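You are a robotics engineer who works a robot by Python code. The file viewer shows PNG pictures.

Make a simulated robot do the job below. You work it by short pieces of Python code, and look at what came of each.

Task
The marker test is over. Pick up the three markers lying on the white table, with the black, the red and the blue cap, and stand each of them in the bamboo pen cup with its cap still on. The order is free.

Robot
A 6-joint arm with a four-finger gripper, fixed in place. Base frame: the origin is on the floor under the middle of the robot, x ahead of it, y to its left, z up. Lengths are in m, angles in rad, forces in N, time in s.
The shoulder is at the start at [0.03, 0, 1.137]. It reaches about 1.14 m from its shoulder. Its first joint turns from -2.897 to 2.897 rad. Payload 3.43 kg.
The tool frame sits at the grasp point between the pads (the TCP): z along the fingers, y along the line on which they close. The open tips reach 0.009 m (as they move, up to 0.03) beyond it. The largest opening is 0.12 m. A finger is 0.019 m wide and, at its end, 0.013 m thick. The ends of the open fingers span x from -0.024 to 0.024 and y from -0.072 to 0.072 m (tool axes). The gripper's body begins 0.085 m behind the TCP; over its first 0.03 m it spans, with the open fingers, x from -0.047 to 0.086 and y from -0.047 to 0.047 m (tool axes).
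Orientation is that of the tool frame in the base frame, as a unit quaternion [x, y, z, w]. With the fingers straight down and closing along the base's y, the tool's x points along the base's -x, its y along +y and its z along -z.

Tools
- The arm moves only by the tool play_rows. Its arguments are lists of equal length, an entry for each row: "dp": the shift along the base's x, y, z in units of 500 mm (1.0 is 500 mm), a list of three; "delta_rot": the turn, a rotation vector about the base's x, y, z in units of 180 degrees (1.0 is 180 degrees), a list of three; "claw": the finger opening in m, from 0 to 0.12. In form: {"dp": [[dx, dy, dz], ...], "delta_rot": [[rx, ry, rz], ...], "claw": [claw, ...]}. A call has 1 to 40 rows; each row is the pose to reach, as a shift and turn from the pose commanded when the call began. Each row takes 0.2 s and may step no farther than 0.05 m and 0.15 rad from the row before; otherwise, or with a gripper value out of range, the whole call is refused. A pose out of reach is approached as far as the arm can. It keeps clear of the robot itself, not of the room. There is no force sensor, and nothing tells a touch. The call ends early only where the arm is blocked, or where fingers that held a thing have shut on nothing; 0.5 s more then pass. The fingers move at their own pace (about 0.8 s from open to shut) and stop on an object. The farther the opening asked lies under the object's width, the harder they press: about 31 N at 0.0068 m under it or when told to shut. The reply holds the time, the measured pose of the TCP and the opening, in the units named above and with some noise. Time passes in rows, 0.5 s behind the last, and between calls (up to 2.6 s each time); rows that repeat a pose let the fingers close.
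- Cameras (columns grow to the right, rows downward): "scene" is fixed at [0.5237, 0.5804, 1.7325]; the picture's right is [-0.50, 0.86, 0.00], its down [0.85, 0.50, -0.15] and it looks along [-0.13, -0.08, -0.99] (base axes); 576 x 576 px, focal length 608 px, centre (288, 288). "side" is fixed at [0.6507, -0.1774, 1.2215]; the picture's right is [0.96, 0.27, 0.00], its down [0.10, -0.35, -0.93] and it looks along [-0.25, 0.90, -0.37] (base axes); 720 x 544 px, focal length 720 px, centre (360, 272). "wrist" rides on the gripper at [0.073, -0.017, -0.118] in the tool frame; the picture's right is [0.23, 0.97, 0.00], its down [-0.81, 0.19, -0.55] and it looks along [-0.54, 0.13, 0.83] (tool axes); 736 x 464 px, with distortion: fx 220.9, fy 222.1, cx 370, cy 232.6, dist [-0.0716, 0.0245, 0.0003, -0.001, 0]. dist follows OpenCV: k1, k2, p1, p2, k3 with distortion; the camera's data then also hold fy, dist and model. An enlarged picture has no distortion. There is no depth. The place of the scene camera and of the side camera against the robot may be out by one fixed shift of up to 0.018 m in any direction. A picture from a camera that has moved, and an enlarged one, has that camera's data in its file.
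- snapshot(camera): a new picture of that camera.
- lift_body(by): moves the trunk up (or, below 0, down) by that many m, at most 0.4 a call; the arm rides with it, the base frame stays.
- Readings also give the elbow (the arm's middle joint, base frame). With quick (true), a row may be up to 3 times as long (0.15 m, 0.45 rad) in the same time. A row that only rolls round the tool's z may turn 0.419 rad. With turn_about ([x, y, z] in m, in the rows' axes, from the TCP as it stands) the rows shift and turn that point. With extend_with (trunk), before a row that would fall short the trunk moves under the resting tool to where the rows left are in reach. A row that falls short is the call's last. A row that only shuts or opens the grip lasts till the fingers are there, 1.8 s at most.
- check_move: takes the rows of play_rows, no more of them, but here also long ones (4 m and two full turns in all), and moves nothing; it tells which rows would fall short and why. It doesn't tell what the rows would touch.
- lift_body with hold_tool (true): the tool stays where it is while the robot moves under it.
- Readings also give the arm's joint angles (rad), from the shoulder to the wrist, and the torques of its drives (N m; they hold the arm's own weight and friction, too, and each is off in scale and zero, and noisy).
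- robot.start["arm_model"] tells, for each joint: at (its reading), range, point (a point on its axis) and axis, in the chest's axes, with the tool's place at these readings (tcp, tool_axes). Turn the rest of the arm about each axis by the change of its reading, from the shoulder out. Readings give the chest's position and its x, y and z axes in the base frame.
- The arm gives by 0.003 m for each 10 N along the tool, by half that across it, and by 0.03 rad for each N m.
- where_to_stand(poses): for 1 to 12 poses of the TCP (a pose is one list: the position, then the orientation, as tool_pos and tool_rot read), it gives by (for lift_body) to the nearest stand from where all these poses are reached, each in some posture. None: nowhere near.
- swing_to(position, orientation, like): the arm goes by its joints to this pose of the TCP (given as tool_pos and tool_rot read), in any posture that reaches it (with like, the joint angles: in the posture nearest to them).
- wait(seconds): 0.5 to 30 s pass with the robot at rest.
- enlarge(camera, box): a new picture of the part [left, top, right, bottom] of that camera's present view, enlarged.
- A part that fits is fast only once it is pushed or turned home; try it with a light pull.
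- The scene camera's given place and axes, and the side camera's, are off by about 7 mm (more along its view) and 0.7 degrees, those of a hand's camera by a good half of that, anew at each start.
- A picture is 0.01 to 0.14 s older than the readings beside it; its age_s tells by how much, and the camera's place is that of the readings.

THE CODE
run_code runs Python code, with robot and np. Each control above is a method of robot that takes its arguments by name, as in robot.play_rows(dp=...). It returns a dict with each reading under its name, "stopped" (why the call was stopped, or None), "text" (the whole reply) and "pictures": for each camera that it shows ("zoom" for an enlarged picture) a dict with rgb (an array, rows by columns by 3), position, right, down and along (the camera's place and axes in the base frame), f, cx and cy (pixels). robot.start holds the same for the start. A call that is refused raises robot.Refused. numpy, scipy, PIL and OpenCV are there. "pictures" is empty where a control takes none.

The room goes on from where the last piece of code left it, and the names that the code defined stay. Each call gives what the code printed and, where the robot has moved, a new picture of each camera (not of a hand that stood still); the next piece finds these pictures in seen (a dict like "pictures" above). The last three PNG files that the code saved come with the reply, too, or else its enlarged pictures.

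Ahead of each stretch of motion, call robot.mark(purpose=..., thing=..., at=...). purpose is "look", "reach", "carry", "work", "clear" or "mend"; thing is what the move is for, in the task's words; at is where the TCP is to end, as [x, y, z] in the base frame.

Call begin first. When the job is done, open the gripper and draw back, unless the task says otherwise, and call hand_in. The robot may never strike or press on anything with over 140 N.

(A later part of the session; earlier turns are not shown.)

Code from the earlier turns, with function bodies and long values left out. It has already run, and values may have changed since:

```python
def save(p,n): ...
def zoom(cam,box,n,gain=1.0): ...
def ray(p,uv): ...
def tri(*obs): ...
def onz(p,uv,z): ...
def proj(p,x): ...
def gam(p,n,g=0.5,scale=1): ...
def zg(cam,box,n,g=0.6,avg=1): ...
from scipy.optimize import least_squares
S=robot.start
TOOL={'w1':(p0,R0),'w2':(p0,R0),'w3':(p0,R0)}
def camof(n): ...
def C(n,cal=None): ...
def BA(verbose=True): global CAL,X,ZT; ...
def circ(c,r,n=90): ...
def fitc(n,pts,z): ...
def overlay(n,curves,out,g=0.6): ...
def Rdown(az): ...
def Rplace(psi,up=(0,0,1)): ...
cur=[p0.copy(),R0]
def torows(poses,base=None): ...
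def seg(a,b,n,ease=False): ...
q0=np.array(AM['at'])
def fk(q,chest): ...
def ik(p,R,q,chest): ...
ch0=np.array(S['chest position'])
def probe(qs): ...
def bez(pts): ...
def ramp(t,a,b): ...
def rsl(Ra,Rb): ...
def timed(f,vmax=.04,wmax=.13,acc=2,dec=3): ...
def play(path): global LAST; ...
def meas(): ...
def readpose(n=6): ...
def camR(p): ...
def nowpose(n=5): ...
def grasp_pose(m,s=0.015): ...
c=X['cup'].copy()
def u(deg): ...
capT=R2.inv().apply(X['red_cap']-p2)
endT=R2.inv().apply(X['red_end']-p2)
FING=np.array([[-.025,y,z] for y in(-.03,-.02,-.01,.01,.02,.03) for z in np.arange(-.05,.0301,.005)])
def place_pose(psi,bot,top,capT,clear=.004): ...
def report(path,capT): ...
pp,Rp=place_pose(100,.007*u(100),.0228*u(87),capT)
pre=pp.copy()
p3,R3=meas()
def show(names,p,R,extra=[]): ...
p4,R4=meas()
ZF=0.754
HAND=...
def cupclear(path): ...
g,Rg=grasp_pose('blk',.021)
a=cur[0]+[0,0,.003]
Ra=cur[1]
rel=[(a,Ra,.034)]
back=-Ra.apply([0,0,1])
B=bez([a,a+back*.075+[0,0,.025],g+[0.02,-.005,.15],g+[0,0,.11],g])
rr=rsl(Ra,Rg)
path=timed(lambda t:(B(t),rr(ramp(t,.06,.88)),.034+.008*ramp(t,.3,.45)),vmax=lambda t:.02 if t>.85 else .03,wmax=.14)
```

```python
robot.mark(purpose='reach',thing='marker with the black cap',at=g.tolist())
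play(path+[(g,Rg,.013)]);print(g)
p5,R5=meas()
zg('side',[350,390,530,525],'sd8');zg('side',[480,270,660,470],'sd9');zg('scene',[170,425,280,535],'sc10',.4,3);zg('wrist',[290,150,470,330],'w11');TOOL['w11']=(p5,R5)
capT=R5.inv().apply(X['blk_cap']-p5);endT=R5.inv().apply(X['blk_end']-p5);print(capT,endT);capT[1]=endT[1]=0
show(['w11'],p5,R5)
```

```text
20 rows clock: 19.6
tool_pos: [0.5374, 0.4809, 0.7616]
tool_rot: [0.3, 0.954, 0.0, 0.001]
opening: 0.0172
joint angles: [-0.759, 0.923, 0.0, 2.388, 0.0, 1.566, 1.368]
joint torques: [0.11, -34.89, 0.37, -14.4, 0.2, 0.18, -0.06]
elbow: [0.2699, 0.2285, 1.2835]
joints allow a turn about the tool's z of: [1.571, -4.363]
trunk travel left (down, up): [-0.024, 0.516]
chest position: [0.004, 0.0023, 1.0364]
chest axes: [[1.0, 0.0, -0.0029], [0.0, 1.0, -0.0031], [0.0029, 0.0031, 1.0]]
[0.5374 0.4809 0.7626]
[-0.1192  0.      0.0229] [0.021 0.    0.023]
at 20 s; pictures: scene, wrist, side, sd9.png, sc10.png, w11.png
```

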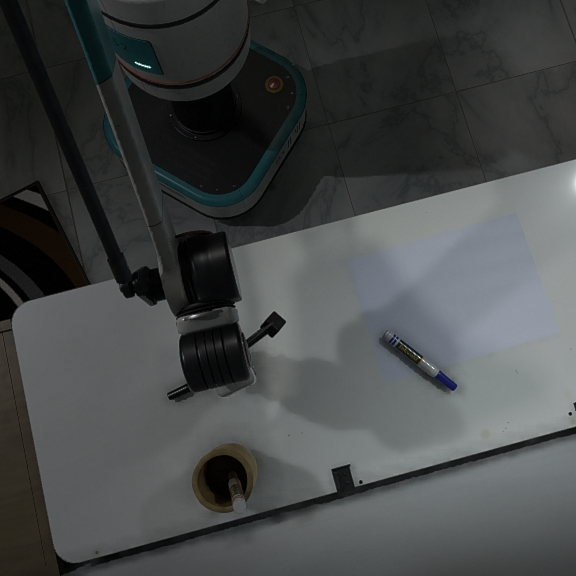

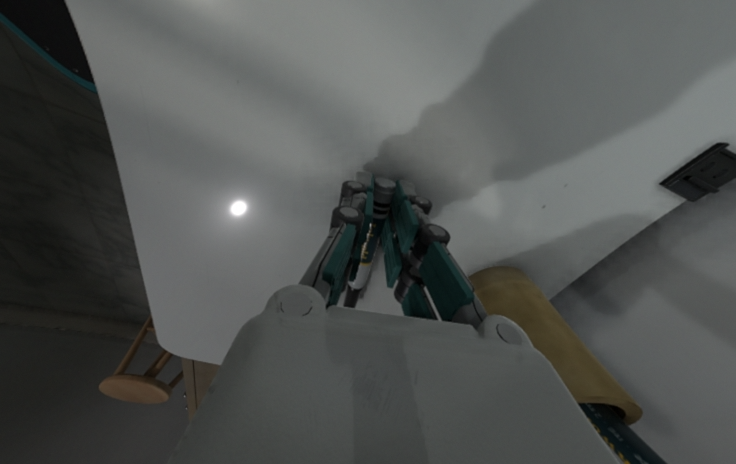

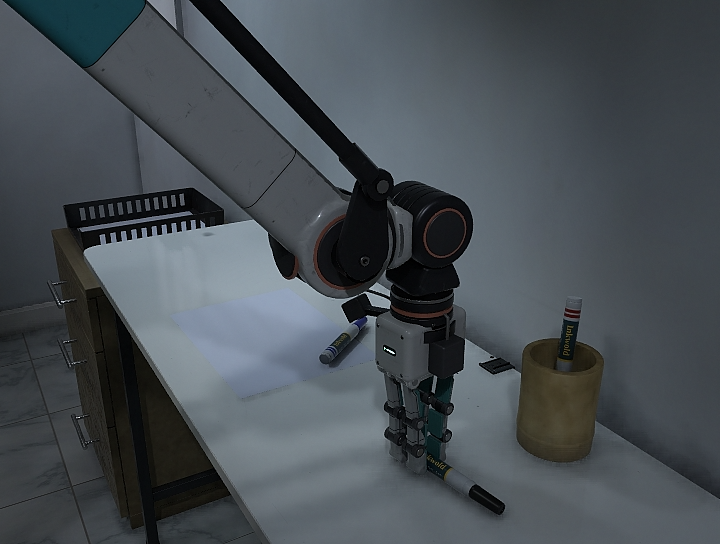

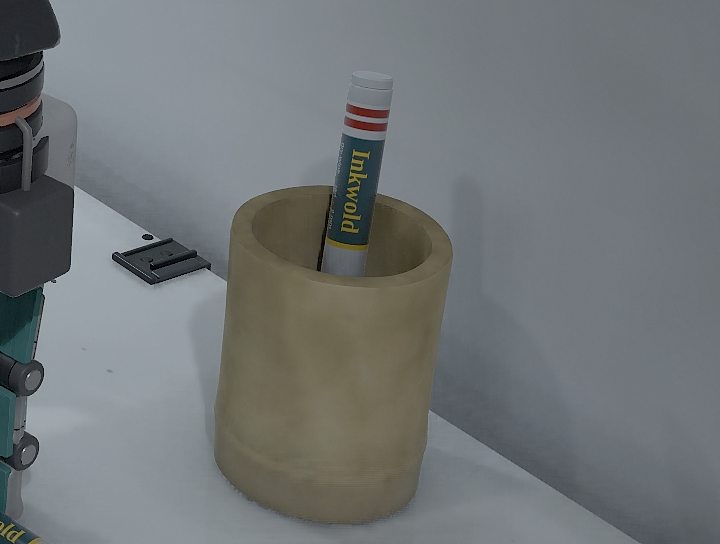

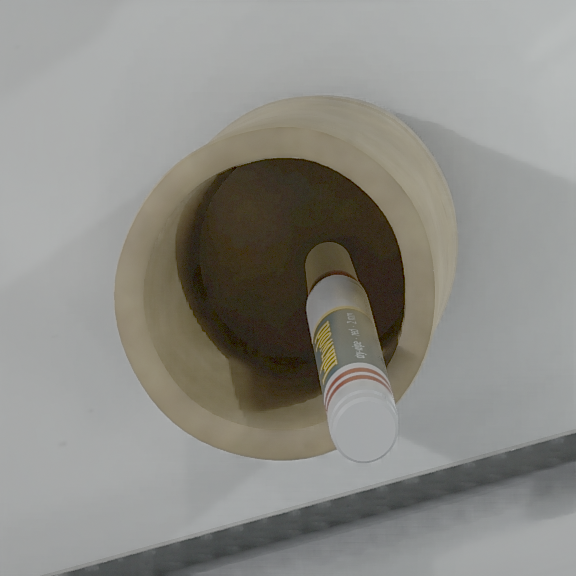

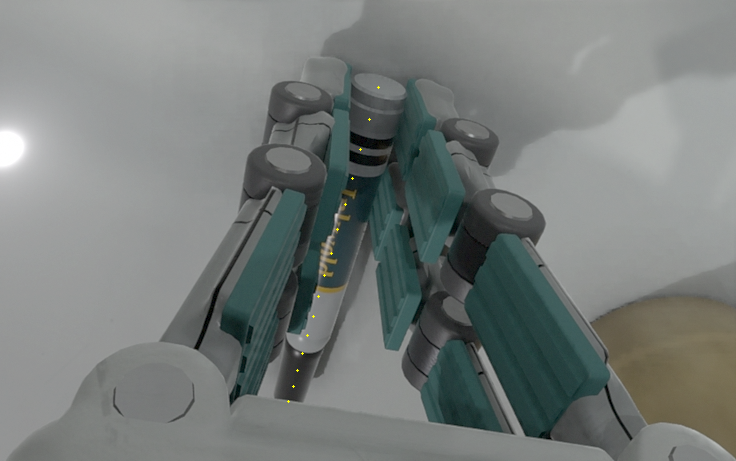

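```python
rt,e=tri((C('sc10'),(365,430)),(C('sd9'),(372,76)));print('top',rt,rt-c,e)
rb=onz(C('sc10'),(328,264),rt[2]-.137);print('bottom',rb,rb-c,np.linalg.norm(rt-rb))
print(fitc('sc10',[(115,292),(280,460),(435,290),(277,127)],c[2]))
def segd(a0,a1,b0,b1):
    A=a0+np.linspace(0,1,50)[:,None]*(a1-a0);Bq=b0+np.linspace(0,1,50)[:,None]*(b1-b0);return np.linalg.norm(A[:,None]-Bq[None],axis=2).min()
def ptd(Pn,b0,b1):
    Bq=b0+np.linspace(0,1,50)[:,None]*(b1-b0);return np.linalg.norm(Pn[:,None]-Bq[None],axis=2).min()
def place2(psi,bot,top,capT,gap=.0025):
    up=top-bot+[0,0,c[2]-ZF];R=Rplace(np.radians(psi),up);e=np.array([c[0],c[1],ZF+gap])+bot;p=e-R.apply(capT)
    f=p+R.apply(FING);m=np.linalg.norm(f[:,:2]-c[:2],axis=1)<.046
    print('tilt',np.degrees(np.arccos(up[2]/np.linalg.norm(up))),'finger over rim',f[m,2].min()-c[2],'wrist',p+R.apply([0,0,-.243]));return p,R
ZF=rb[2]
pp,Rp=place2(100,.0115*u(300),.0238*u(320),capT)
pre=pp.copy();pre[2]+=c[2]+.018-(pp+Rp.apply(capT))[2]
a=cur[0].copy();B=bez([a,a+[0,0,.19],pre+(a-pre)*[.3,.5,0]+[0,0,.035],pre]);rr=rsl(cur[1],Rp)
path=timed(lambda t:(B(t),rr(ramp(t,.06,1)),.013),vmax=.035,wmax=.14)
report(path,capT)
ins=timed(lambda t:(pre+(pp-pre)*t,Rp,.013),vmax=.025,acc=1,dec=3)
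print([round(segd(p+R.apply(capT),p+R.apply(endT),rb,rt),3) for p,R,_ in path+ins])
print([round(ptd(p+R.apply(HAND),rb,rt),3) for p,R,_ in path+ins]);print(cupclear(path+ins))
print(robot.check_move(**torows(path+ins))['text'])
```

```text
top [0.6896 0.5938 0.8946] [0.0065 0.0375 0.0546] [0.0001, 0.0001]
bottom [0.6834 0.5634 0.7576] [ 0.0003  0.0071 -0.0824] 0.14046775439732212
(array([0.6829, 0.5562, 0.0427]), np.float64(4.279132370031691e-05))
tilt 9.351021441273286 finger over rim 0.009603371556892282 wrist [0.7495 0.2774 0.8544]
[0.538 0.481 0.774] cap [0.635 0.413 0.751] r 0.151 0.013
[0.539 0.481 0.797] cap [0.637 0.413 0.775] r 0.151 0.013
[0.544 0.482 0.832] cap [0.64  0.413 0.806] r 0.15 0.013
[0.552 0.483 0.866] cap [0.644 0.413 0.83 ] r 0.149 0.013
[0.563 0.485 0.894] cap [0.648 0.415 0.843] r 0.146 0.013
[0.573 0.487 0.913] cap [0.65  0.418 0.85 ] r 0.142 0.013
[0.583 0.488 0.929] cap [0.651 0.423 0.853] r 0.137 0.013
[0.593 0.49  0.941] cap [0.652 0.43  0.854] r 0.13 0.013
[0.604 0.492 0.952] cap [0.652 0.439 0.854] r 0.122 0.013
[0.614 0.494 0.961] cap [0.653 0.449 0.855] r 0.112 0.013
[0.625 0.496 0.968] cap [0.653 0.461 0.855] r 0.1 0.013
[0.637 0.498 0.974] cap [0.654 0.474 0.857] r 0.088 0.013
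[0.649 0.501 0.979] cap [0.656 0.488 0.858] r 0.074 0.013
[0.661 0.503 0.982] cap [0.659 0.503 0.861] r 0.058 0.013
[0.676 0.507 0.983] cap [0.665 0.519 0.863] r 0.041 0.013
[0.69  0.51  0.982] cap [0.672 0.533 0.864] r 0.026 0.013
[0.703 0.514 0.978] cap [0.682 0.543 0.862] r 0.013 0.013
[0.71  0.516 0.974] cap [0.689 0.546 0.858] r 0.012 0.013
[np.float64(0.151), np.float64(0.151), np.float64(0.155), np.float64(0.156), np.float64(0.154), np.float64(0.15), np.float64(0.145), np.float64(0.139), np.float64(0.132), np.float64(0.125), np.float64(0.118), np.float64(0.11), np.float64(0.1), np.float64(0.086), np.float64(0.07), np.float64(0.055), np.float64(0.043), np.float64(0.038), np.float64(0.036), np.float64(0.031), np.float64(0.025), np.float64(0.022), np.float64(0.019), np.float64(0.018)]
[np.float64(0.12), np.float64(0.119), np.float64(0.12), np.float64(0.119), np.float64(0.115), np.float64(0.11), np.float64(0.105), np.float64(0.1), np.float64(0.094), np.float64(0.089), np.float64(0.085), np.float64(0.082), np.float64(0.079), np.float64(0.079), np.float64(0.079), np.float64(0.078), np.float64(0.077), np.float64(0.076), np.float64(0.068), np.float64(0.057), np.float64(0.05), np.float64(0.046), np.float64(0.044), np.float64(0.042)]
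[0.062, 0.072, 0.068, 0.06, 0.055, 0.058, 0.063, 0.07, 0.078, 0.085, 0.092, 0.099, 0.105, 0.109, 0.112, 0.111, 0.108, 0.105, 0.093, 0.068, 0.044, 0.026, 0.014, 0.008]
every row is in reach
at 20 s; pictures: scene, wrist, side
```

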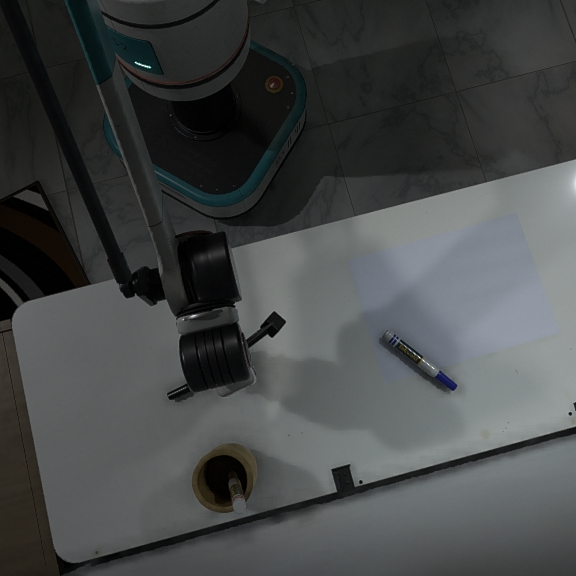

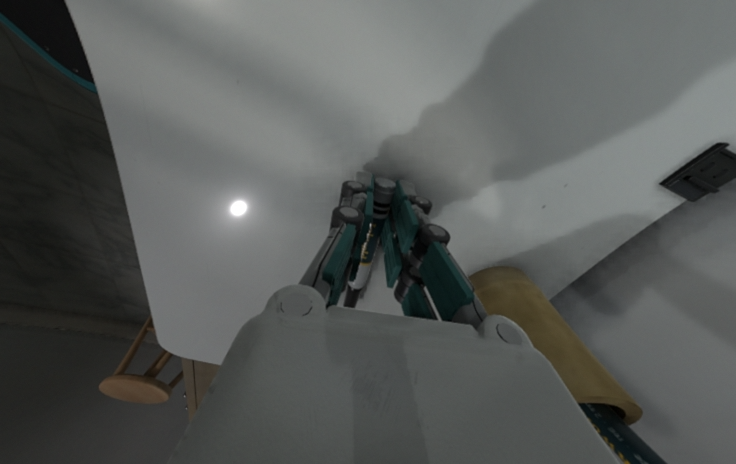

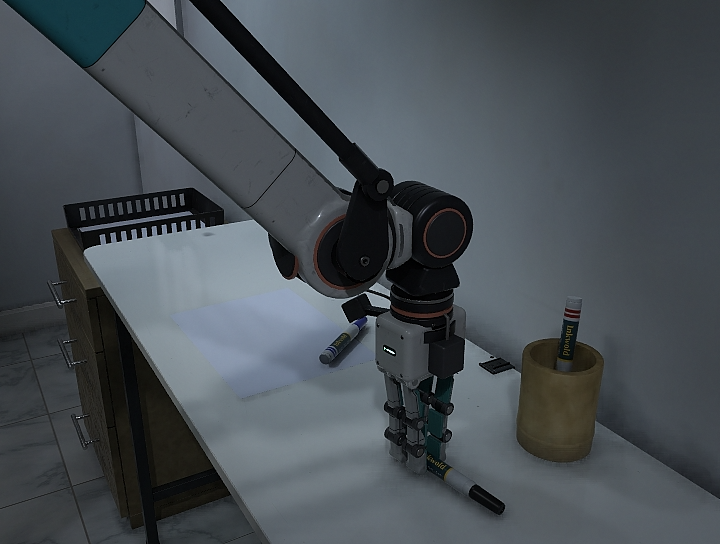

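```python
B=bez([a,a+[0,0,.2],pre+(a-pre)*[.45,.6,0]+[0,0,.03],pre+[0,0,.04],pre])
def f(t):
    if t<.7: s=t/.7;return (B(s),rr(ramp(s,.05,.92)),.013)
    s=(t-.7)/.3;return (pre+(pp-pre)*s,Rp,.013)
path=timed(f,vmax=lambda t:.035 if t<.5 else .022,wmax=.14)
report(path,capT)
assert min(segd(p+R.apply(capT),p+R.apply(endT),rb,rt) for p,R,_ in path)>.017
assert all((lambda e:(np.linalg.norm(e[:2]-c[:2])>.07 or np.linalg.norm(e[:2]-c[:2])<.016 or e[2]>c[2]+.018))(p+R.apply(capT)) for p,R,_ in path)
robot.mark(purpose='carry',thing='marker with the black cap',at=pp.tolist())
play(path);print(pp)
p6,R6=meas()
zg('scene',[150,420,280,550],'sc11',.5);zg('wrist',[290,150,470,330],'w12',.5);TOOL['w12']=(p6,R6)
show(['sc11','w12'],p6,R6)
```

```text
[0.538 0.481 0.774] cap [0.635 0.413 0.751] r 0.151 0.013
[0.539 0.481 0.797] cap [0.636 0.413 0.774] r 0.151 0.013
[0.542 0.482 0.831] cap [0.639 0.413 0.806] r 0.15 0.013
[0.549 0.483 0.864] cap [0.644 0.413 0.834] r 0.148 0.013
[0.56  0.485 0.897] cap [0.65  0.414 0.855] r 0.146 0.013
[0.572 0.487 0.922] cap [0.655 0.417 0.867] r 0.142 0.013
[0.584 0.489 0.94 ] cap [0.659 0.421 0.872] r 0.137 0.013
[0.596 0.491 0.953] cap [0.661 0.427 0.874] r 0.131 0.013
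[0.607 0.493 0.964] cap [0.663 0.435 0.874] r 0.123 0.013
[0.618 0.495 0.973] cap [0.664 0.444 0.873] r 0.114 0.013
[0.629 0.498 0.98 ] cap [0.665 0.455 0.872] r 0.103 0.013
[0.641 0.5   0.986] cap [0.666 0.467 0.872] r 0.091 0.013
[0.652 0.502 0.991] cap [0.667 0.48  0.872] r 0.078 0.013
[0.663 0.505 0.994] cap [0.669 0.494 0.873] r 0.064 0.013
[0.675 0.508 0.996] cap [0.671 0.509 0.874] r 0.049 0.013
[0.687 0.51  0.995] cap [0.675 0.525 0.875] r 0.033 0.013
[0.701 0.514 0.991] cap [0.681 0.541 0.874] r 0.015 0.013
[0.71  0.516 0.972] cap [0.689 0.546 0.857] r 0.012 0.013
[0.71  0.516 0.951] cap [0.689 0.546 0.835] r 0.012 0.013
[0.71  0.516 0.929] cap [0.689 0.546 0.814] r 0.012 0.013
[0.71  0.516 0.908] cap [0.689 0.546 0.792] r 0.012 0.013
[0.71  0.516 0.892] cap [0.689 0.546 0.776] r 0.012 0.013
[0.71  0.516 0.881] cap [0.689 0.546 0.765] r 0.012 0.013
[0.71  0.516 0.876] cap [0.689 0.546 0.76 ] r 0.012 0.013
24 rows clock: 24.8
tool_pos: [0.7109, 0.5153, 0.8743]
tool_rot: [-0.473, -0.485, -0.436, 0.592]
opening: 0.0168
joint angles: [-0.367, 1.325, 0.0, 2.386, 1.656, 1.368, 1.688]
joint torques: [-1.17, -40.16, 0.41, -14.39, 2.32, 0.1, 0.03]
elbow: [0.4059, 0.1451, 1.1376]
joints allow a turn about the tool's z of: [1.222, -4.712]
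trunk travel left (down, up): [-0.024, 0.516]
chest position: [0.0049, 0.0024, 1.0359]
chest axes: [[1.0, 0.0, -0.0042], [0.0, 1.0, -0.0023], [0.0042, 0.0023, 1.0]]
[0.7104 0.5163 0.8757]
at 25 s; pictures: scene, wrist, side, sc11.png, w12.png
```

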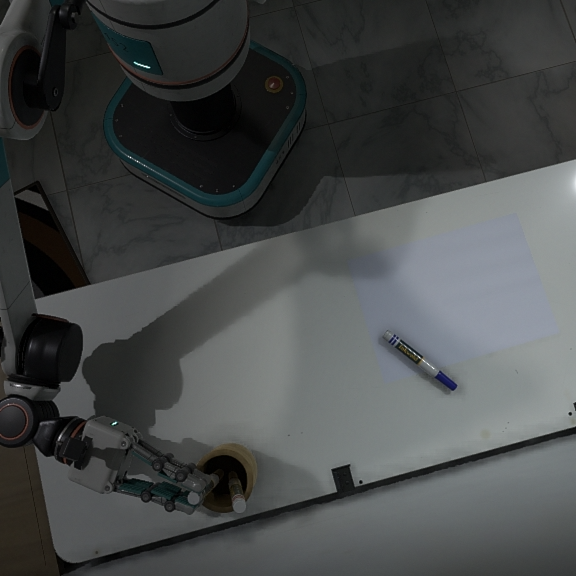

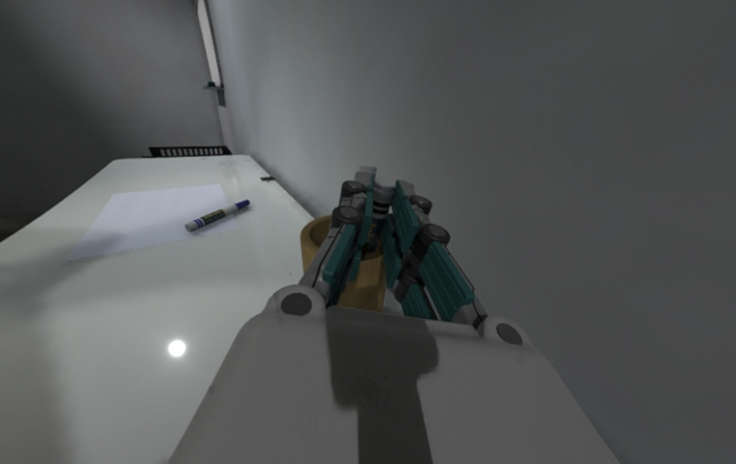

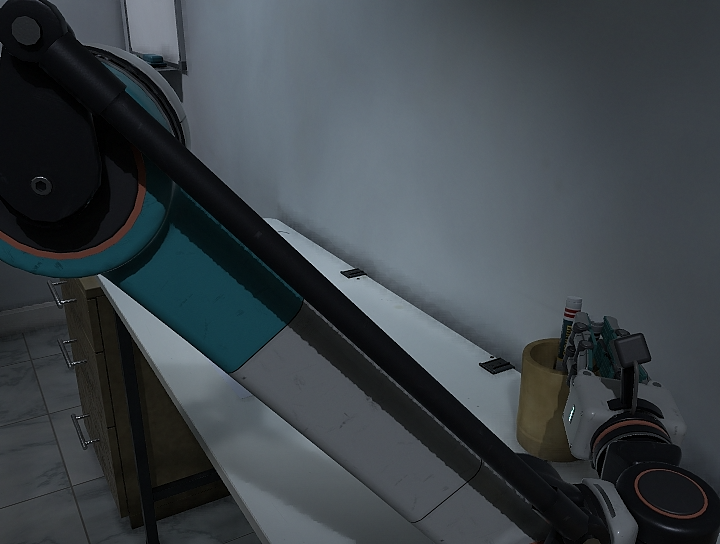

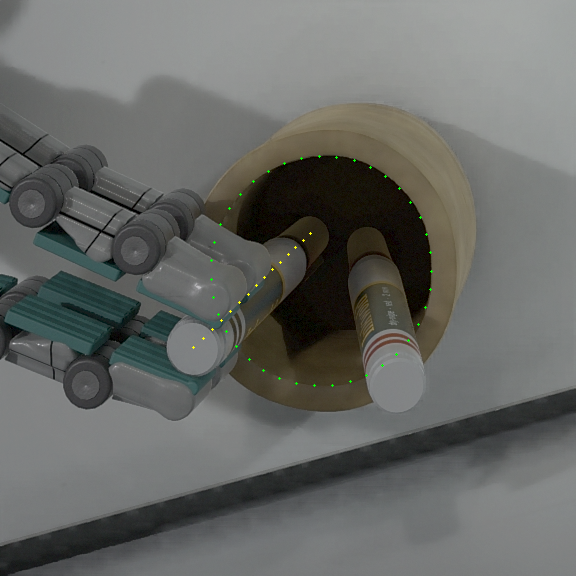

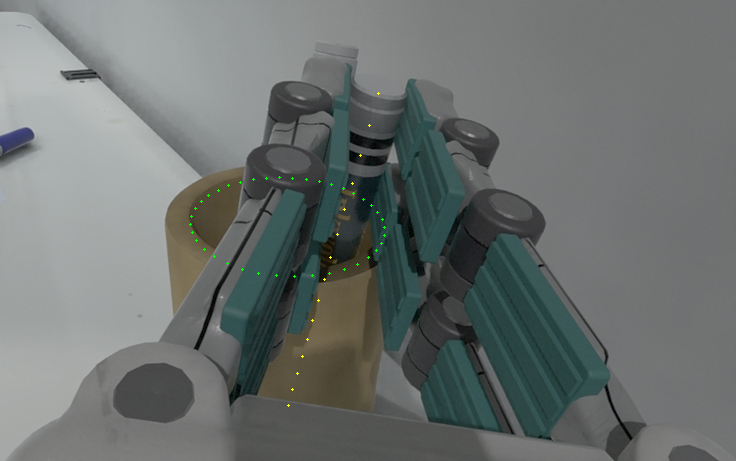

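```python
robot.mark(purpose='clear',thing='marker with the black cap',at=cur[0].tolist())
play([(cur[0].copy(),cur[1],.034)])
zg('scene',[150,420,280,550],'sc12',.5)
bb=p6+R6.apply(capT);bt=p6+R6.apply(endT)
def ori(j1,j5,j6,j7):
    q=q0.copy();q[[0,4,5,6]]=j1,j5,j6,j7;return fk(q,ch0)[1]
def wj(p,R,guess):
    w=p+R.apply([0,0,-.243]);j1=-np.arctan2(w[1],w[0]-.031)
    s=least_squares(lambda v:(ori(j1,*v)*R.inv()).as_rotvec(),guess);return np.r_[j1,s.x]
def walld(x): return float((np.array([.6741,.677])-x[:2])@[.714,.70])
g,Rg=grasp_pose('blu',.022);g[2]=ZT+.0335
a=cur[0].copy();Ra=cur[1]
ja=wj(a,Ra,[1.65,1.37,1.69]);jb=wj(g,Rg,[0,1.57,-.3]);print(ja,jb)
B=bez([a,a+u(280)*.085+[0,0,.025],[.55,.45,.95],g+[0,0,.15],g+[0,0,.08],g])
def f(t):
    s=np.array([ramp(t,.08,.88),ramp(t,.06,.8),ramp(t,.06,.8),ramp(t,.12,.88)])
    return (B(t),ori(*(ja+(jb-ja)*s)),.034+.008*ramp(t,.3,.4))
path=timed(f,vmax=lambda t:.02 if t>.85 else .04,wmax=.145)
for (p,R,gg),k in zip(path,cupclear(path)):
    w=p+R.apply([0,0,-.243]);print(p.round(3),round((R*Rg.inv()).magnitude(),2),k,round(ptd(p+R.apply(HAND),bb,bt),3),round(ptd(p+R.apply(HAND),rb,rt),3),w.round(2),round(walld(w),2))
print(robot.check_move(**torows(path))['text'])
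```

```text
1 rows clock: 25.6
tool_pos: [0.7108, 0.5157, 0.8744]
tool_rot: [-0.475, -0.484, -0.436, 0.592]
opening: 0.0341
joint angles: [-0.367, 1.325, 0.0, 2.384, 1.655, 1.367, 1.689]
joint torques: [-0.47, -39.51, 0.28, -14.84, 2.39, 0.17, -0.02]
elbow: [0.4072, 0.146, 1.1409]
joints allow a turn about the tool's z of: [1.222, -4.712]
trunk travel left (down, up): [-0.024, 0.516]
chest position: [0.0048, 0.0024, 1.0359]
chest axes: [[1.0, 0.0, -0.0041], [0.0, 1.0, -0.0023], [0.0041, 0.0023, 1.0]]
[-0.3685  1.6588  1.3654  1.6915] [-1.1024 -0.0002  1.5733 -0.3216]
[0.711 0.504 0.88 ] 3.03 0.013 0.023 0.055 [0.75 0.26 0.86] 0.23
[0.699 0.484 0.891] 3.02 0.023 0.021 0.071 [0.74 0.24 0.87] 0.26
[0.67  0.478 0.901] 2.93 0.031 0.023 0.074 [0.72 0.24 0.91] 0.27
[0.648 0.481 0.906] 2.82 0.036 0.034 0.072 [0.71 0.25 0.94] 0.27
[0.629 0.486 0.909] 2.7 0.04 0.047 0.072 [0.7  0.26 0.96] 0.27
[0.612 0.493 0.911] 2.57 0.045 0.061 0.074 [0.69 0.28 0.99] 0.27
[0.595 0.5   0.913] 2.45 0.05 0.074 0.079 [0.68 0.29 1.01] 0.27
[0.58  0.509 0.913] 2.32 0.058 0.085 0.087 [0.67 0.31 1.03] 0.26
[0.565 0.517 0.913] 2.19 0.068 0.095 0.097 [0.65 0.33 1.04] 0.25
[0.551 0.526 0.913] 2.05 0.081 0.099 0.108 [0.64 0.35 1.06] 0.25
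[0.537 0.535 0.912] 1.92 0.095 0.109 0.119 [0.63 0.38 1.07] 0.24
[0.523 0.545 0.91 ] 1.78 0.109 0.125 0.127 [0.61 0.4  1.09] 0.24
[0.511 0.554 0.909] 1.64 0.12 0.142 0.135 [0.6  0.43 1.1 ] 0.23
[0.498 0.564 0.906] 1.5 0.127 0.153 0.148 [0.58 0.45 1.1 ] 0.23
[0.486 0.574 0.904] 1.36 0.132 0.159 0.156 [0.56 0.47 1.11] 0.22
[0.474 0.584 0.901] 1.22 0.138 0.166 0.161 [0.54 0.5  1.12] 0.22
[0.463 0.594 0.897] 1.08 0.145 0.176 0.164 [0.53 0.52 1.12] 0.21
[0.451 0.604 0.893] 0.94 0.154 0.19 0.17 [0.51 0.55 1.12] 0.21
[0.44  0.614 0.887] 0.8 0.164 0.206 0.18 [0.49 0.57 1.12] 0.21
[0.43  0.625 0.882] 0.66 0.175 0.225 0.193 [0.46 0.59 1.12] 0.21
[0.419 0.635 0.875] 0.52 0.188 0.245 0.209 [0.44 0.61 1.12] 0.21
[0.409 0.646 0.866] 0.37 0.203 0.266 0.228 [0.42 0.63 1.11] 0.21
[0.399 0.657 0.855] 0.23 0.219 0.279 0.248 [0.4  0.65 1.1 ] 0.21
[0.388 0.669 0.838] 0.09 0.23 0.287 0.265 [0.39 0.67 1.08] 0.21
[0.38  0.679 0.812] 0.0 0.235 0.293 0.272 [0.38 0.68 1.06] 0.21
[0.377 0.682 0.793] 0.0 0.234 0.296 0.275 [0.38 0.68 1.04] 0.21
[0.377 0.683 0.778] 0.0 0.233 0.296 0.275 [0.38 0.68 1.02] 0.21
[0.377 0.683 0.768] 0.0 0.232 0.294 0.275 [0.38 0.68 1.01] 0.21
[0.377 0.683 0.763] 0.0 0.232 0.293 0.275 [0.38 0.68 1.01] 0.21
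every row is in reach
at 26 s; pictures: scene, wrist, side, sc12.png
```

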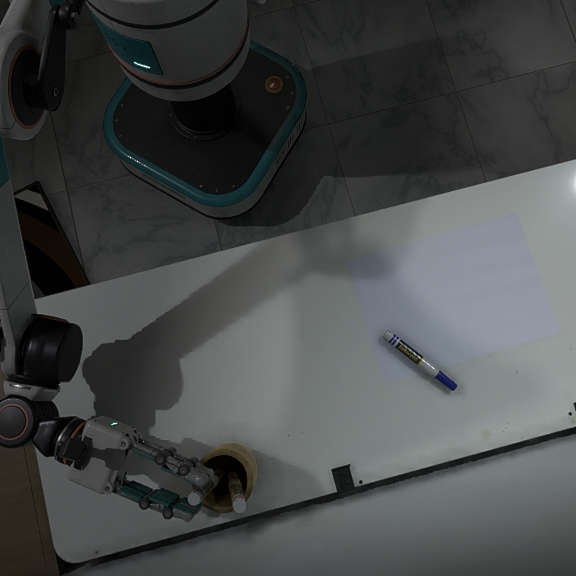

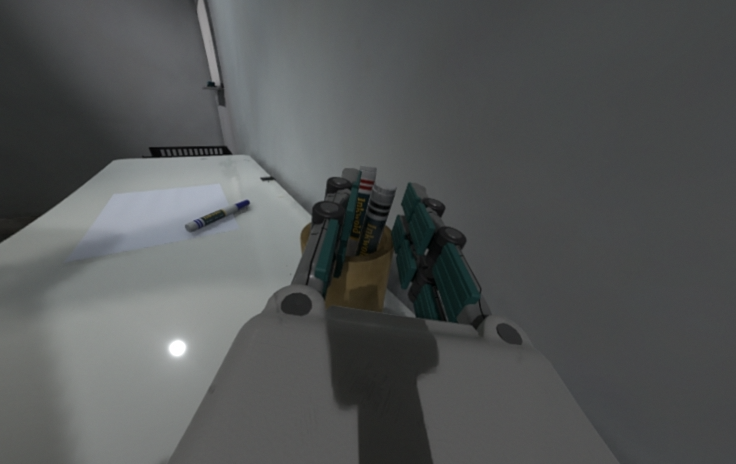

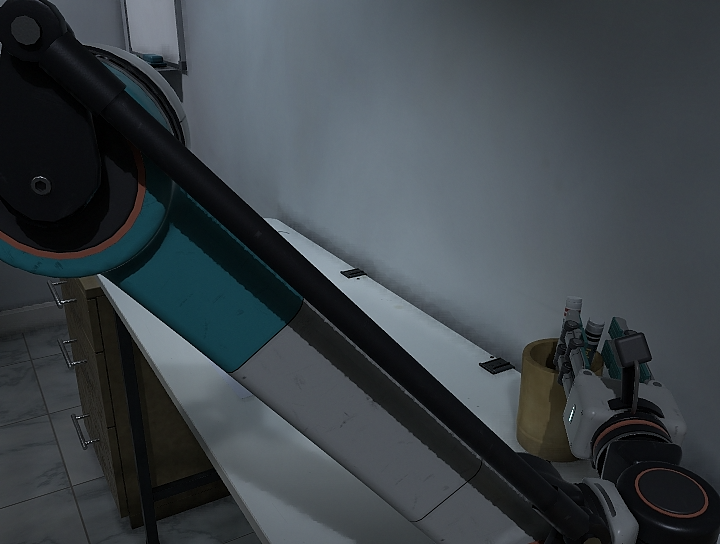

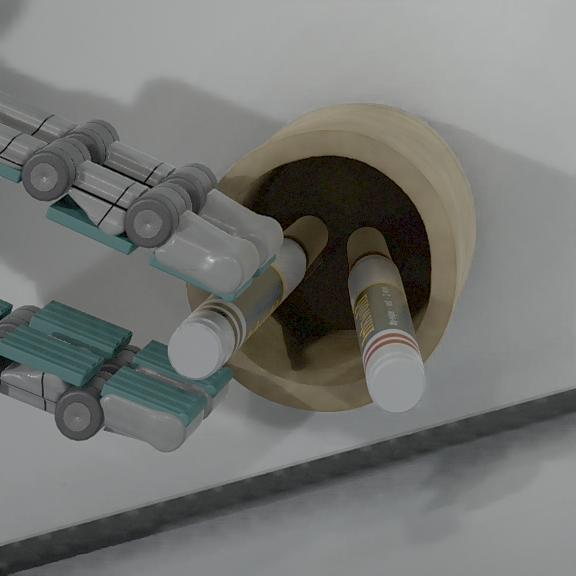

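```python
B=bez([a,a+u(280)*.11+[0,0,.035],[.55,.45,.95],g+[0,0,.15],g+[0,0,.08],g])
print(min(ptd(p+R.apply(HAND),bb,bt) for p,R,_ in [f(t) for t in np.linspace(.04,.5,80)]))
path=timed(f,vmax=lambda t:.02 if (t>.85 or t<.1) else .04,wmax=.145)
robot.mark(purpose='reach',thing='marker with the blue cap',at=g.tolist())
play(path+[(g,path[-1][1],.013)]);print(g)
p7,R7=meas()
zg('side',[480,270,660,470],'sd10');zg('scene',[170,425,280,535],'sc13',.4,3);zg('wrist',[290,150,470,330],'w13');TOOL['w13']=(p7,R7)
capT=R7.inv().apply(X['blu_cap']-p7);endT=R7.inv().apply(X['blu_end']-p7);print(capT,endT);capT[1]=endT[1]=0
show(['w13'],p7,R7)
```

```text
0.023289525673454825
32 rows clock: 32.7
tool_pos: [0.3762, 0.6824, 0.7633]
tool_rot: [-0.653, 0.757, -0.001, -0.002]
opening: 0.0173
joint angles: [-1.103, 1.044, 0.0, 2.236, 0.002, 1.571, -0.319]
joint torques: [-0.59, -36.41, 0.33, -15.12, 0.2, 0.21, -0.01]
elbow: [0.1929, 0.3198, 1.2476]
joints allow a turn about the tool's z of: [3.316, -2.618]
trunk travel left (down, up): [-0.024, 0.516]
chest position: [0.0023, 0.0033, 1.0353]
chest axes: [[1.0, 0.0, -0.002], [0.0, 1.0, -0.004], [0.002, 0.004, 1.0]]
[0.3766 0.6831 0.7631]
[-0.1182 -0.0003  0.0238] [ 0.0212 -0.0003  0.0247]
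at 33 s; pictures: scene, wrist, side, sd10.png, sc13.png, w13.png
```

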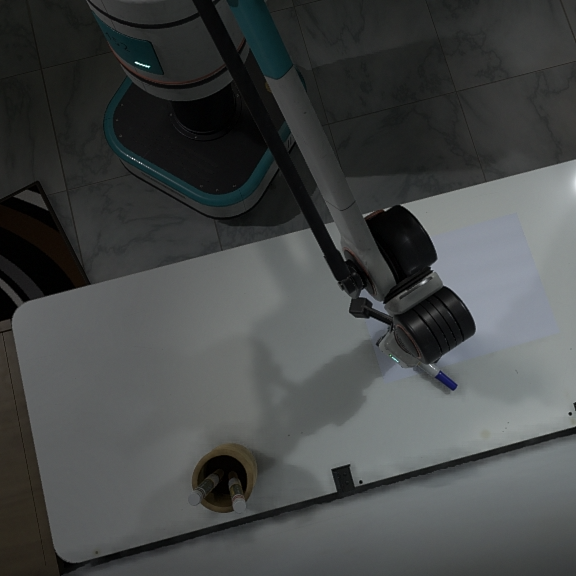

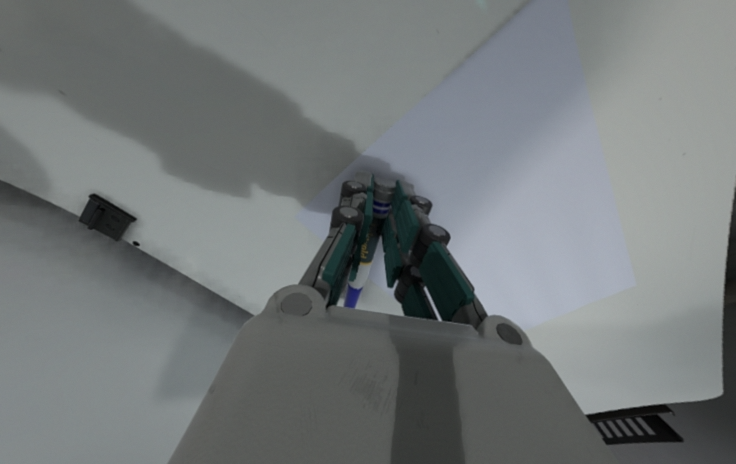

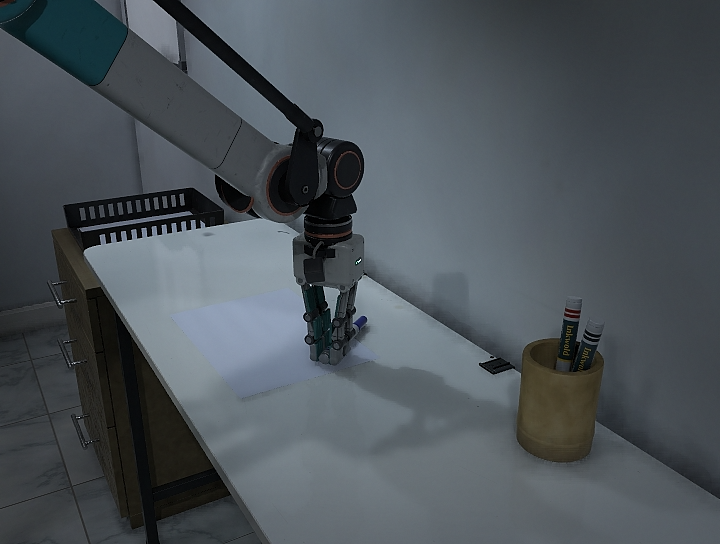

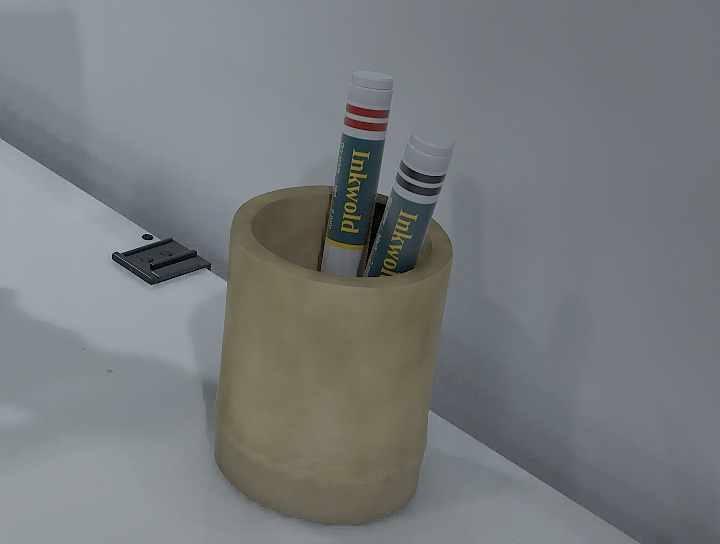

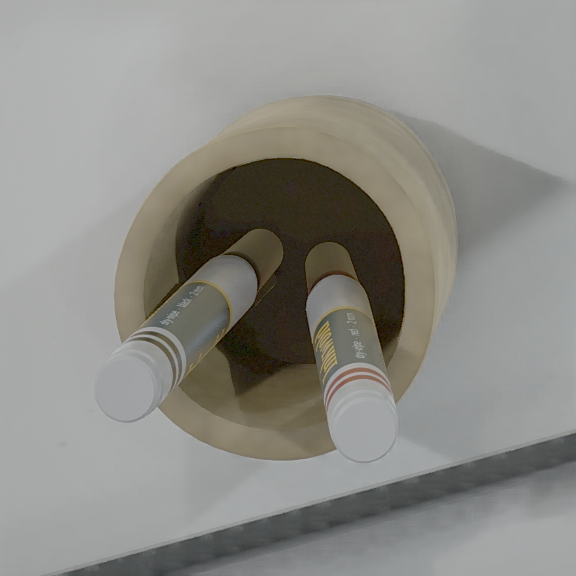

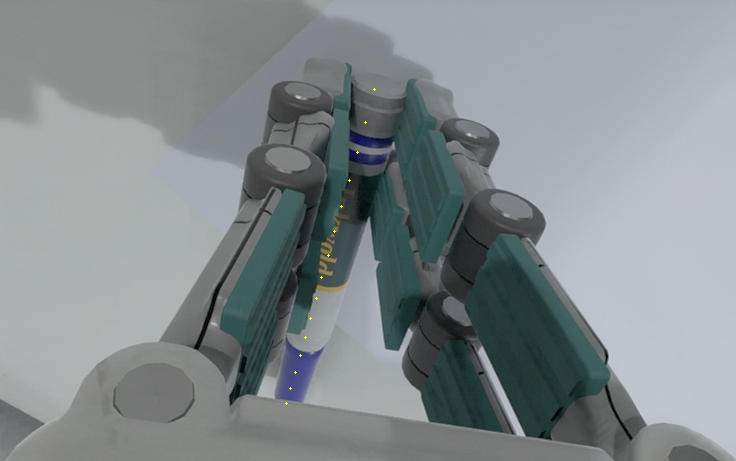

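```python
bt,e=tri((C('sc13'),(125,391)),(C('sd10'),(433,136)));bb=onz(C('sc13'),(262,251),ZF);print(bt-c,e,bb-c,np.linalg.norm(bt-bb))
capT=np.array([-.119,0,.0238]);endT=np.array([.0212,0,.0242])
pp,Rp=place2(-15,.015*u(204),.0238*u(200),capT)
pre=pp.copy();pre[2]+=c[2]+.018-(pp+Rp.apply(capT))[2]
a=cur[0].copy();Ra=cur[1]
ja=wj(a,Ra,[0,1.57,-.3]);jb=wj(pp,Rp,[-1.6,1.3,-1.5]);print(ja,jb)
B=bez([a,a+[0,0,.21],pre+(a-pre)*[.6,.5,0]+[0,0,.03],pre+[0,0,.05],pre])
rr=rsl(Ra,Rp)
def f(t):
    if t<.7: s=t/.7;return (B(s),rr(ramp(s,.05,.92)),.013)
    s=(t-.7)/.3;return (pre+(pp-pre)*s,Rp,.013)
path=timed(f,vmax=lambda t:.035 if t<.55 else .022,wmax=.14)
for (p,R,gg),k in zip(path,cupclear(path)):
    w=p+R.apply([0,0,-.243]);e=p+R.apply(capT);H=p+R.apply(HAND);E=p+R.apply(endT)
    print(p.round(3),'capz %.3f r %.3f'%(e[2],np.linalg.norm(e[:2]-c[:2])),'cup',k,'hand-mk %.3f mk-mk %.3f'%(min(ptd(H,bb,bt),ptd(H,rb,rt)),min(segd(e,E,bb,bt),segd(e,E,rb,rt))),'wall w %.2f cap %.2f hand %.2f'%(walld(w),walld(e),min(map(walld,H))))
print(robot.check_move(**torows(path))['text'])
```

```text
[ 0.0282 -0.0187  0.056 ] [0.0002, 0.0002] [ 0.0069 -0.0114 -0.0824] 0.1402629319682808
tilt 6.160296146782668 finger over rim 0.011664049682817201 wrist [0.4008 0.6173 0.8532]
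[-1.1024 -0.0002  1.5733 -0.3216] [-1.0311 -1.6687  1.299  -1.4956]
[0.377 0.683 0.775] capz 0.751 r 0.378 cup 0.233 hand-mk 0.275 mk-mk 0.325 wall w 0.21 cap 0.11 hand 0.14
[0.378 0.682 0.798] capz 0.774 r 0.377 cup 0.234 hand-mk 0.274 mk-mk 0.324 wall w 0.21 cap 0.11 hand 0.14
[0.382 0.68  0.832] capz 0.807 r 0.373 cup 0.238 hand-mk 0.272 mk-mk 0.318 wall w 0.21 cap 0.11 hand 0.14
[0.389 0.676 0.865] capz 0.836 r 0.366 cup 0.227 hand-mk 0.267 mk-mk 0.308 wall w 0.20 cap 0.11 hand 0.14
[0.401 0.669 0.897] capz 0.859 r 0.355 cup 0.214 hand-mk 0.251 mk-mk 0.292 wall w 0.20 cap 0.11 hand 0.13
[0.415 0.661 0.922] capz 0.874 r 0.340 cup 0.203 hand-mk 0.233 mk-mk 0.273 wall w 0.19 cap 0.11 hand 0.13
[0.43  0.653 0.94 ] capz 0.881 r 0.324 cup 0.195 hand-mk 0.217 mk-mk 0.257 wall w 0.19 cap 0.12 hand 0.12
[0.444 0.645 0.953] capz 0.885 r 0.307 cup 0.19 hand-mk 0.205 mk-mk 0.241 wall w 0.18 cap 0.12 hand 0.12
[0.458 0.638 0.964] capz 0.886 r 0.288 cup 0.188 hand-mk 0.194 mk-mk 0.228 wall w 0.18 cap 0.12 hand 0.12
[0.473 0.63  0.973] capz 0.886 r 0.267 cup 0.184 hand-mk 0.186 mk-mk 0.215 wall w 0.19 cap 0.12 hand 0.12
[0.487 0.623 0.981] capz 0.885 r 0.245 cup 0.177 hand-mk 0.176 mk-mk 0.202 wall w 0.19 cap 0.12 hand 0.12
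[0.502 0.615 0.987] capz 0.885 r 0.221 cup 0.17 hand-mk 0.165 mk-mk 0.187 wall w 0.19 cap 0.12 hand 0.12
[0.518 0.607 0.992] capz 0.884 r 0.196 cup 0.162 hand-mk 0.153 mk-mk 0.170 wall w 0.20 cap 0.12 hand 0.11
[0.533 0.6   0.996] capz 0.883 r 0.169 cup 0.153 hand-mk 0.141 mk-mk 0.151 wall w 0.21 cap 0.12 hand 0.10
[0.55  0.592 0.999] capz 0.883 r 0.141 cup 0.144 hand-mk 0.129 mk-mk 0.130 wall w 0.22 cap 0.12 hand 0.10
[0.567 0.584 1.001] capz 0.882 r 0.112 cup 0.137 hand-mk 0.117 mk-mk 0.106 wall w 0.22 cap 0.11 hand 0.09
[0.585 0.575 1.001] capz 0.882 r 0.081 cup 0.133 hand-mk 0.105 mk-mk 0.081 wall w 0.23 cap 0.11 hand 0.08
[0.605 0.566 0.998] capz 0.881 r 0.049 cup 0.131 hand-mk 0.092 mk-mk 0.057 wall w 0.24 cap 0.10 hand 0.07
[0.624 0.558 0.991] capz 0.875 r 0.024 cup 0.125 hand-mk 0.078 mk-mk 0.045 wall w 0.24 cap 0.10 hand 0.07
[0.634 0.554 0.974] capz 0.858 r 0.015 cup 0.107 hand-mk 0.059 mk-mk 0.037 wall w 0.24 cap 0.09 hand 0.06
[0.634 0.554 0.952] capz 0.836 r 0.015 cup 0.085 hand-mk 0.039 mk-mk 0.034 wall w 0.24 cap 0.09 hand 0.06
[0.634 0.554 0.93 ] capz 0.814 r 0.015 cup 0.064 hand-mk 0.021 mk-mk 0.030 wall w 0.24 cap 0.09 hand 0.06
[0.634 0.554 0.909] capz 0.793 r 0.015 cup 0.042 hand-mk 0.015 mk-mk 0.026 wall w 0.24 cap 0.09 hand 0.06
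[0.634 0.554 0.892] capz 0.776 r 0.015 cup 0.026 hand-mk 0.013 mk-mk 0.022 wall w 0.24 cap 0.09 hand 0.06
[0.634 0.554 0.882] capz 0.766 r 0.015 cup 0.016 hand-mk 0.012 mk-mk 0.020 wall w 0.24 cap 0.09 hand 0.06
[0.634 0.554 0.876] capz 0.760 r 0.015 cup 0.01 hand-mk 0.012 mk-mk 0.019 wall w 0.24 cap 0.09 hand 0.06
every row is in reach
at 33 s; pictures: scene, wrist, side
```

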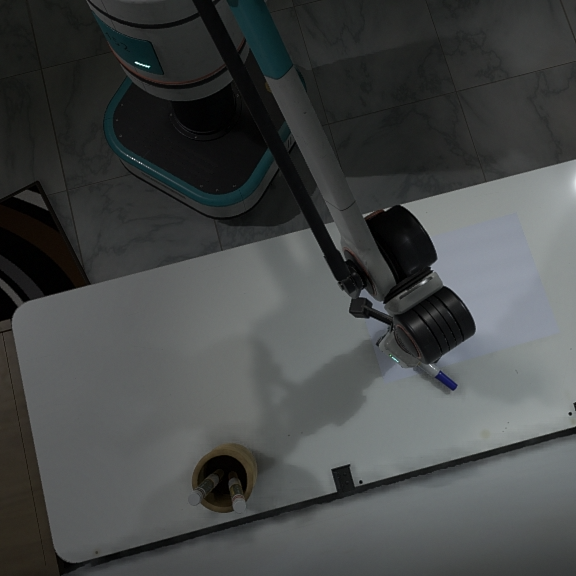

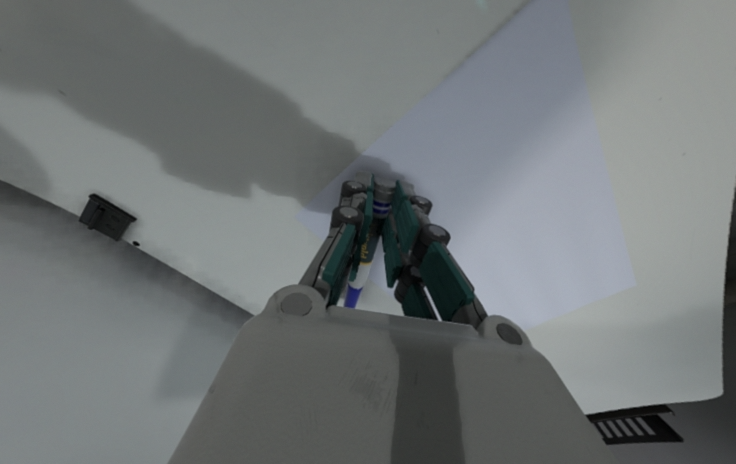

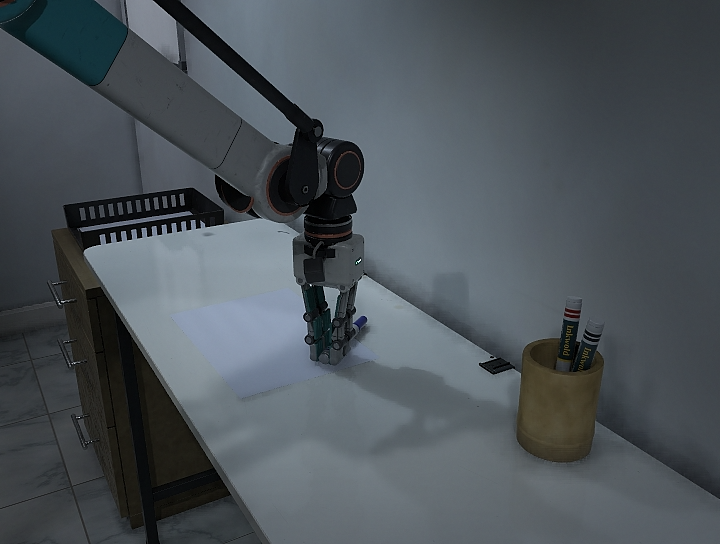

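```python
pp,Rp=place2(-15,.0138*u(207),.0238*u(204),capT)
pre=pp.copy();pre[2]+=c[2]+.018-(pp+Rp.apply(capT))[2]
B=bez([a,a+[0,0,.2],pre+(a-pre)*[.6,.5,0]+[0,0,.02],pre+[0,0,.05],pre]);rr=rsl(Ra,Rp)
path=timed(f,vmax=lambda t:.035 if t<.55 else .022,wmax=.14)
robot.mark(purpose='carry',thing='marker with the blue cap',at=pp.tolist())
play(path);print(pp)
p8,R8=meas()
zg('side',[450,270,660,470],'sd11');zg('scene',[160,405,290,535],'sc14',.5);zg('wrist',[290,150,470,330],'w14',.5);TOOL['w14']=(p8,R8)
show(['sd11','sc14','w14'],p8,R8)
```

```text
tilt 6.94679584525382 finger over rim 0.011106782026683248 wrist [0.4013 0.6157 0.8518]
26 rows clock: 38.2
tool_pos: [0.6334, 0.551, 0.8738]
tool_rot: [0.661, -0.114, 0.738, 0.074]
opening: 0.0173
joint angles: [-1.03, 1.25, 0.0, 2.527, -1.676, 1.304, -1.468]
joint torques: [-0.59, -37.83, 0.45, -12.85, -2.07, 0.27, -0.05]
elbow: [0.2324, 0.3379, 1.1691]
joints allow a turn about the tool's z of: [4.363, -1.396]
trunk travel left (down, up): [-0.024, 0.516]
chest position: [0.0029, 0.0037, 1.035]
chest axes: [[1.0, 0.0, -0.0026], [0.0, 1.0, -0.0039], [0.0026, 0.0039, 1.0]]
[0.6345 0.5515 0.8759]
at 38 s; pictures: scene, wrist, side, sd11.png, sc14.png, w14.png
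```

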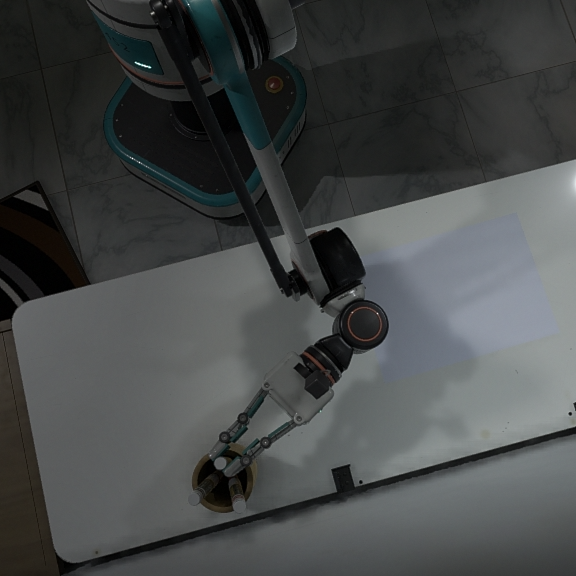

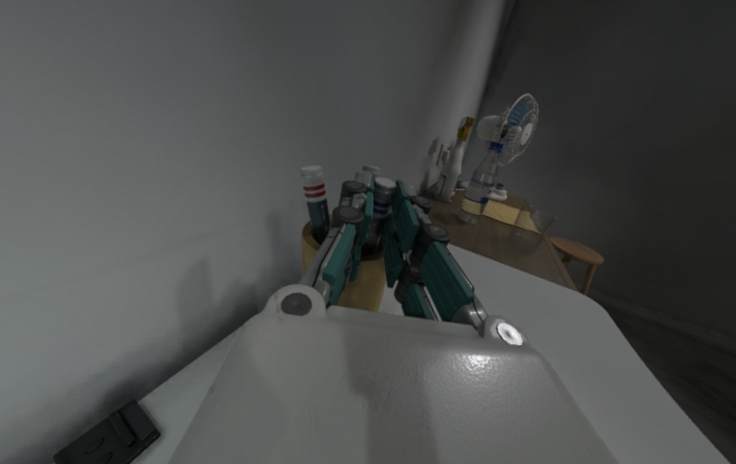

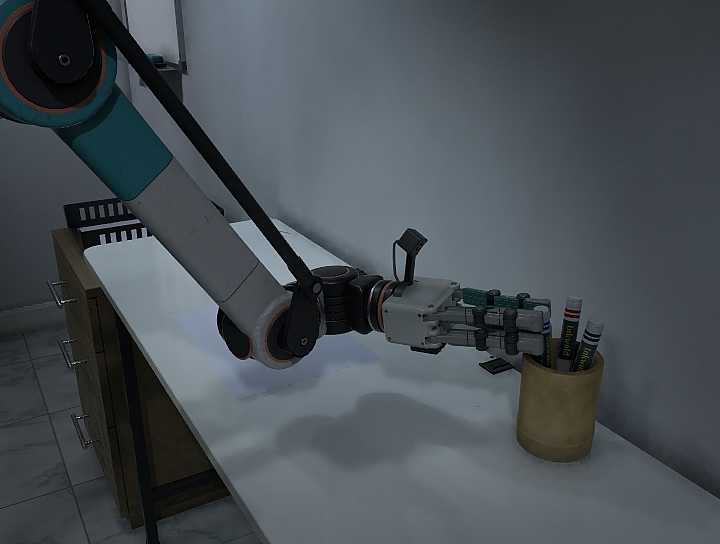

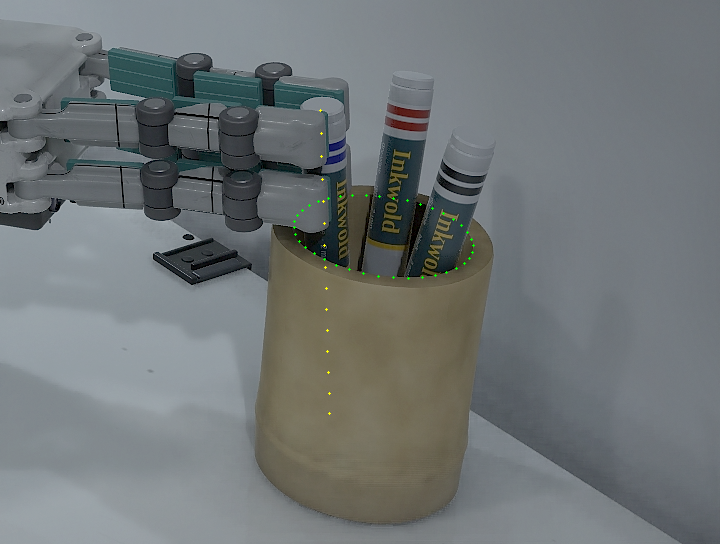

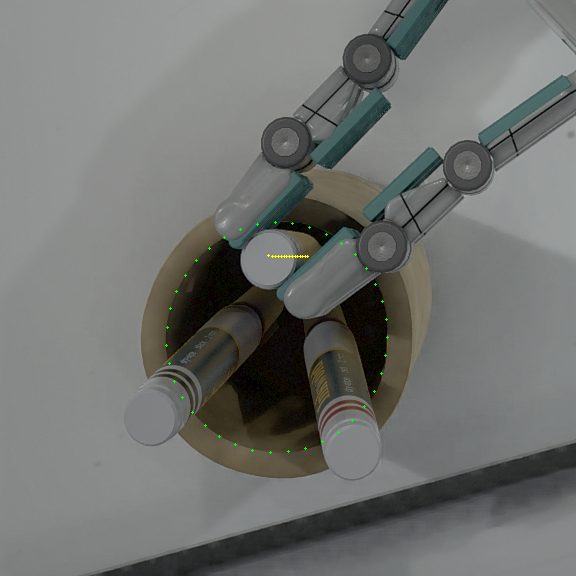

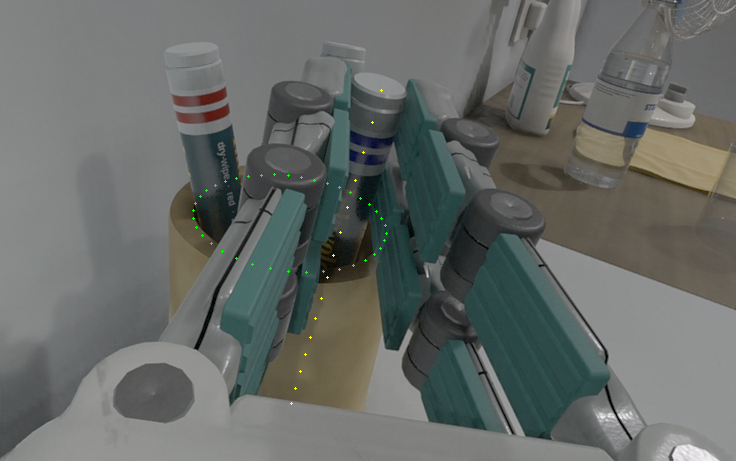

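```python
a=cur[0].copy();Ra=cur[1];e=a+u(170)*.11+[0,0,.08]
robot.mark(purpose='clear',thing='marker with the blue cap',at=e.tolist())
B=bez([a,a+u(165)*.07+[0,0,.015],e])
play([(a,Ra,.034)]+timed(lambda t:(B(t),Ra,.034+.046*ramp(t,.4,.9)),vmax=.03))
zg('side',[480,270,660,470],'sd12');zg('scene',[175,428,275,528],'sc15',.4,4)
for nm,s in(('red',(365,430)),):pass
gam(S['pictures']['wrist'],'wstart',.5,2)
```

```text
9 rows clock: 40.6
tool_pos: [0.5266, 0.5713, 0.954]
tool_rot: [0.663, -0.112, 0.737, 0.072]
opening: 0.0795
joint angles: [-1.178, 1.045, 0.0, 2.519, -1.669, 1.447, -1.484]
joint torques: [-0.02, -35.02, 0.39, -13.32, -2.24, 0.07, -0.02]
elbow: [0.1642, 0.3303, 1.2453]
joints allow a turn about the tool's z of: [4.363, -1.396]
trunk travel left (down, up): [-0.024, 0.516]
chest position: [0.0019, 0.0031, 1.0379]
chest axes: [[1.0, 0.0, -0.0019], [0.0, 1.0, -0.0038], [0.0019, 0.0038, 1.0]]
at 41 s; pictures: scene, wrist, side, sd12.png, sc15.png, wstart.png
```

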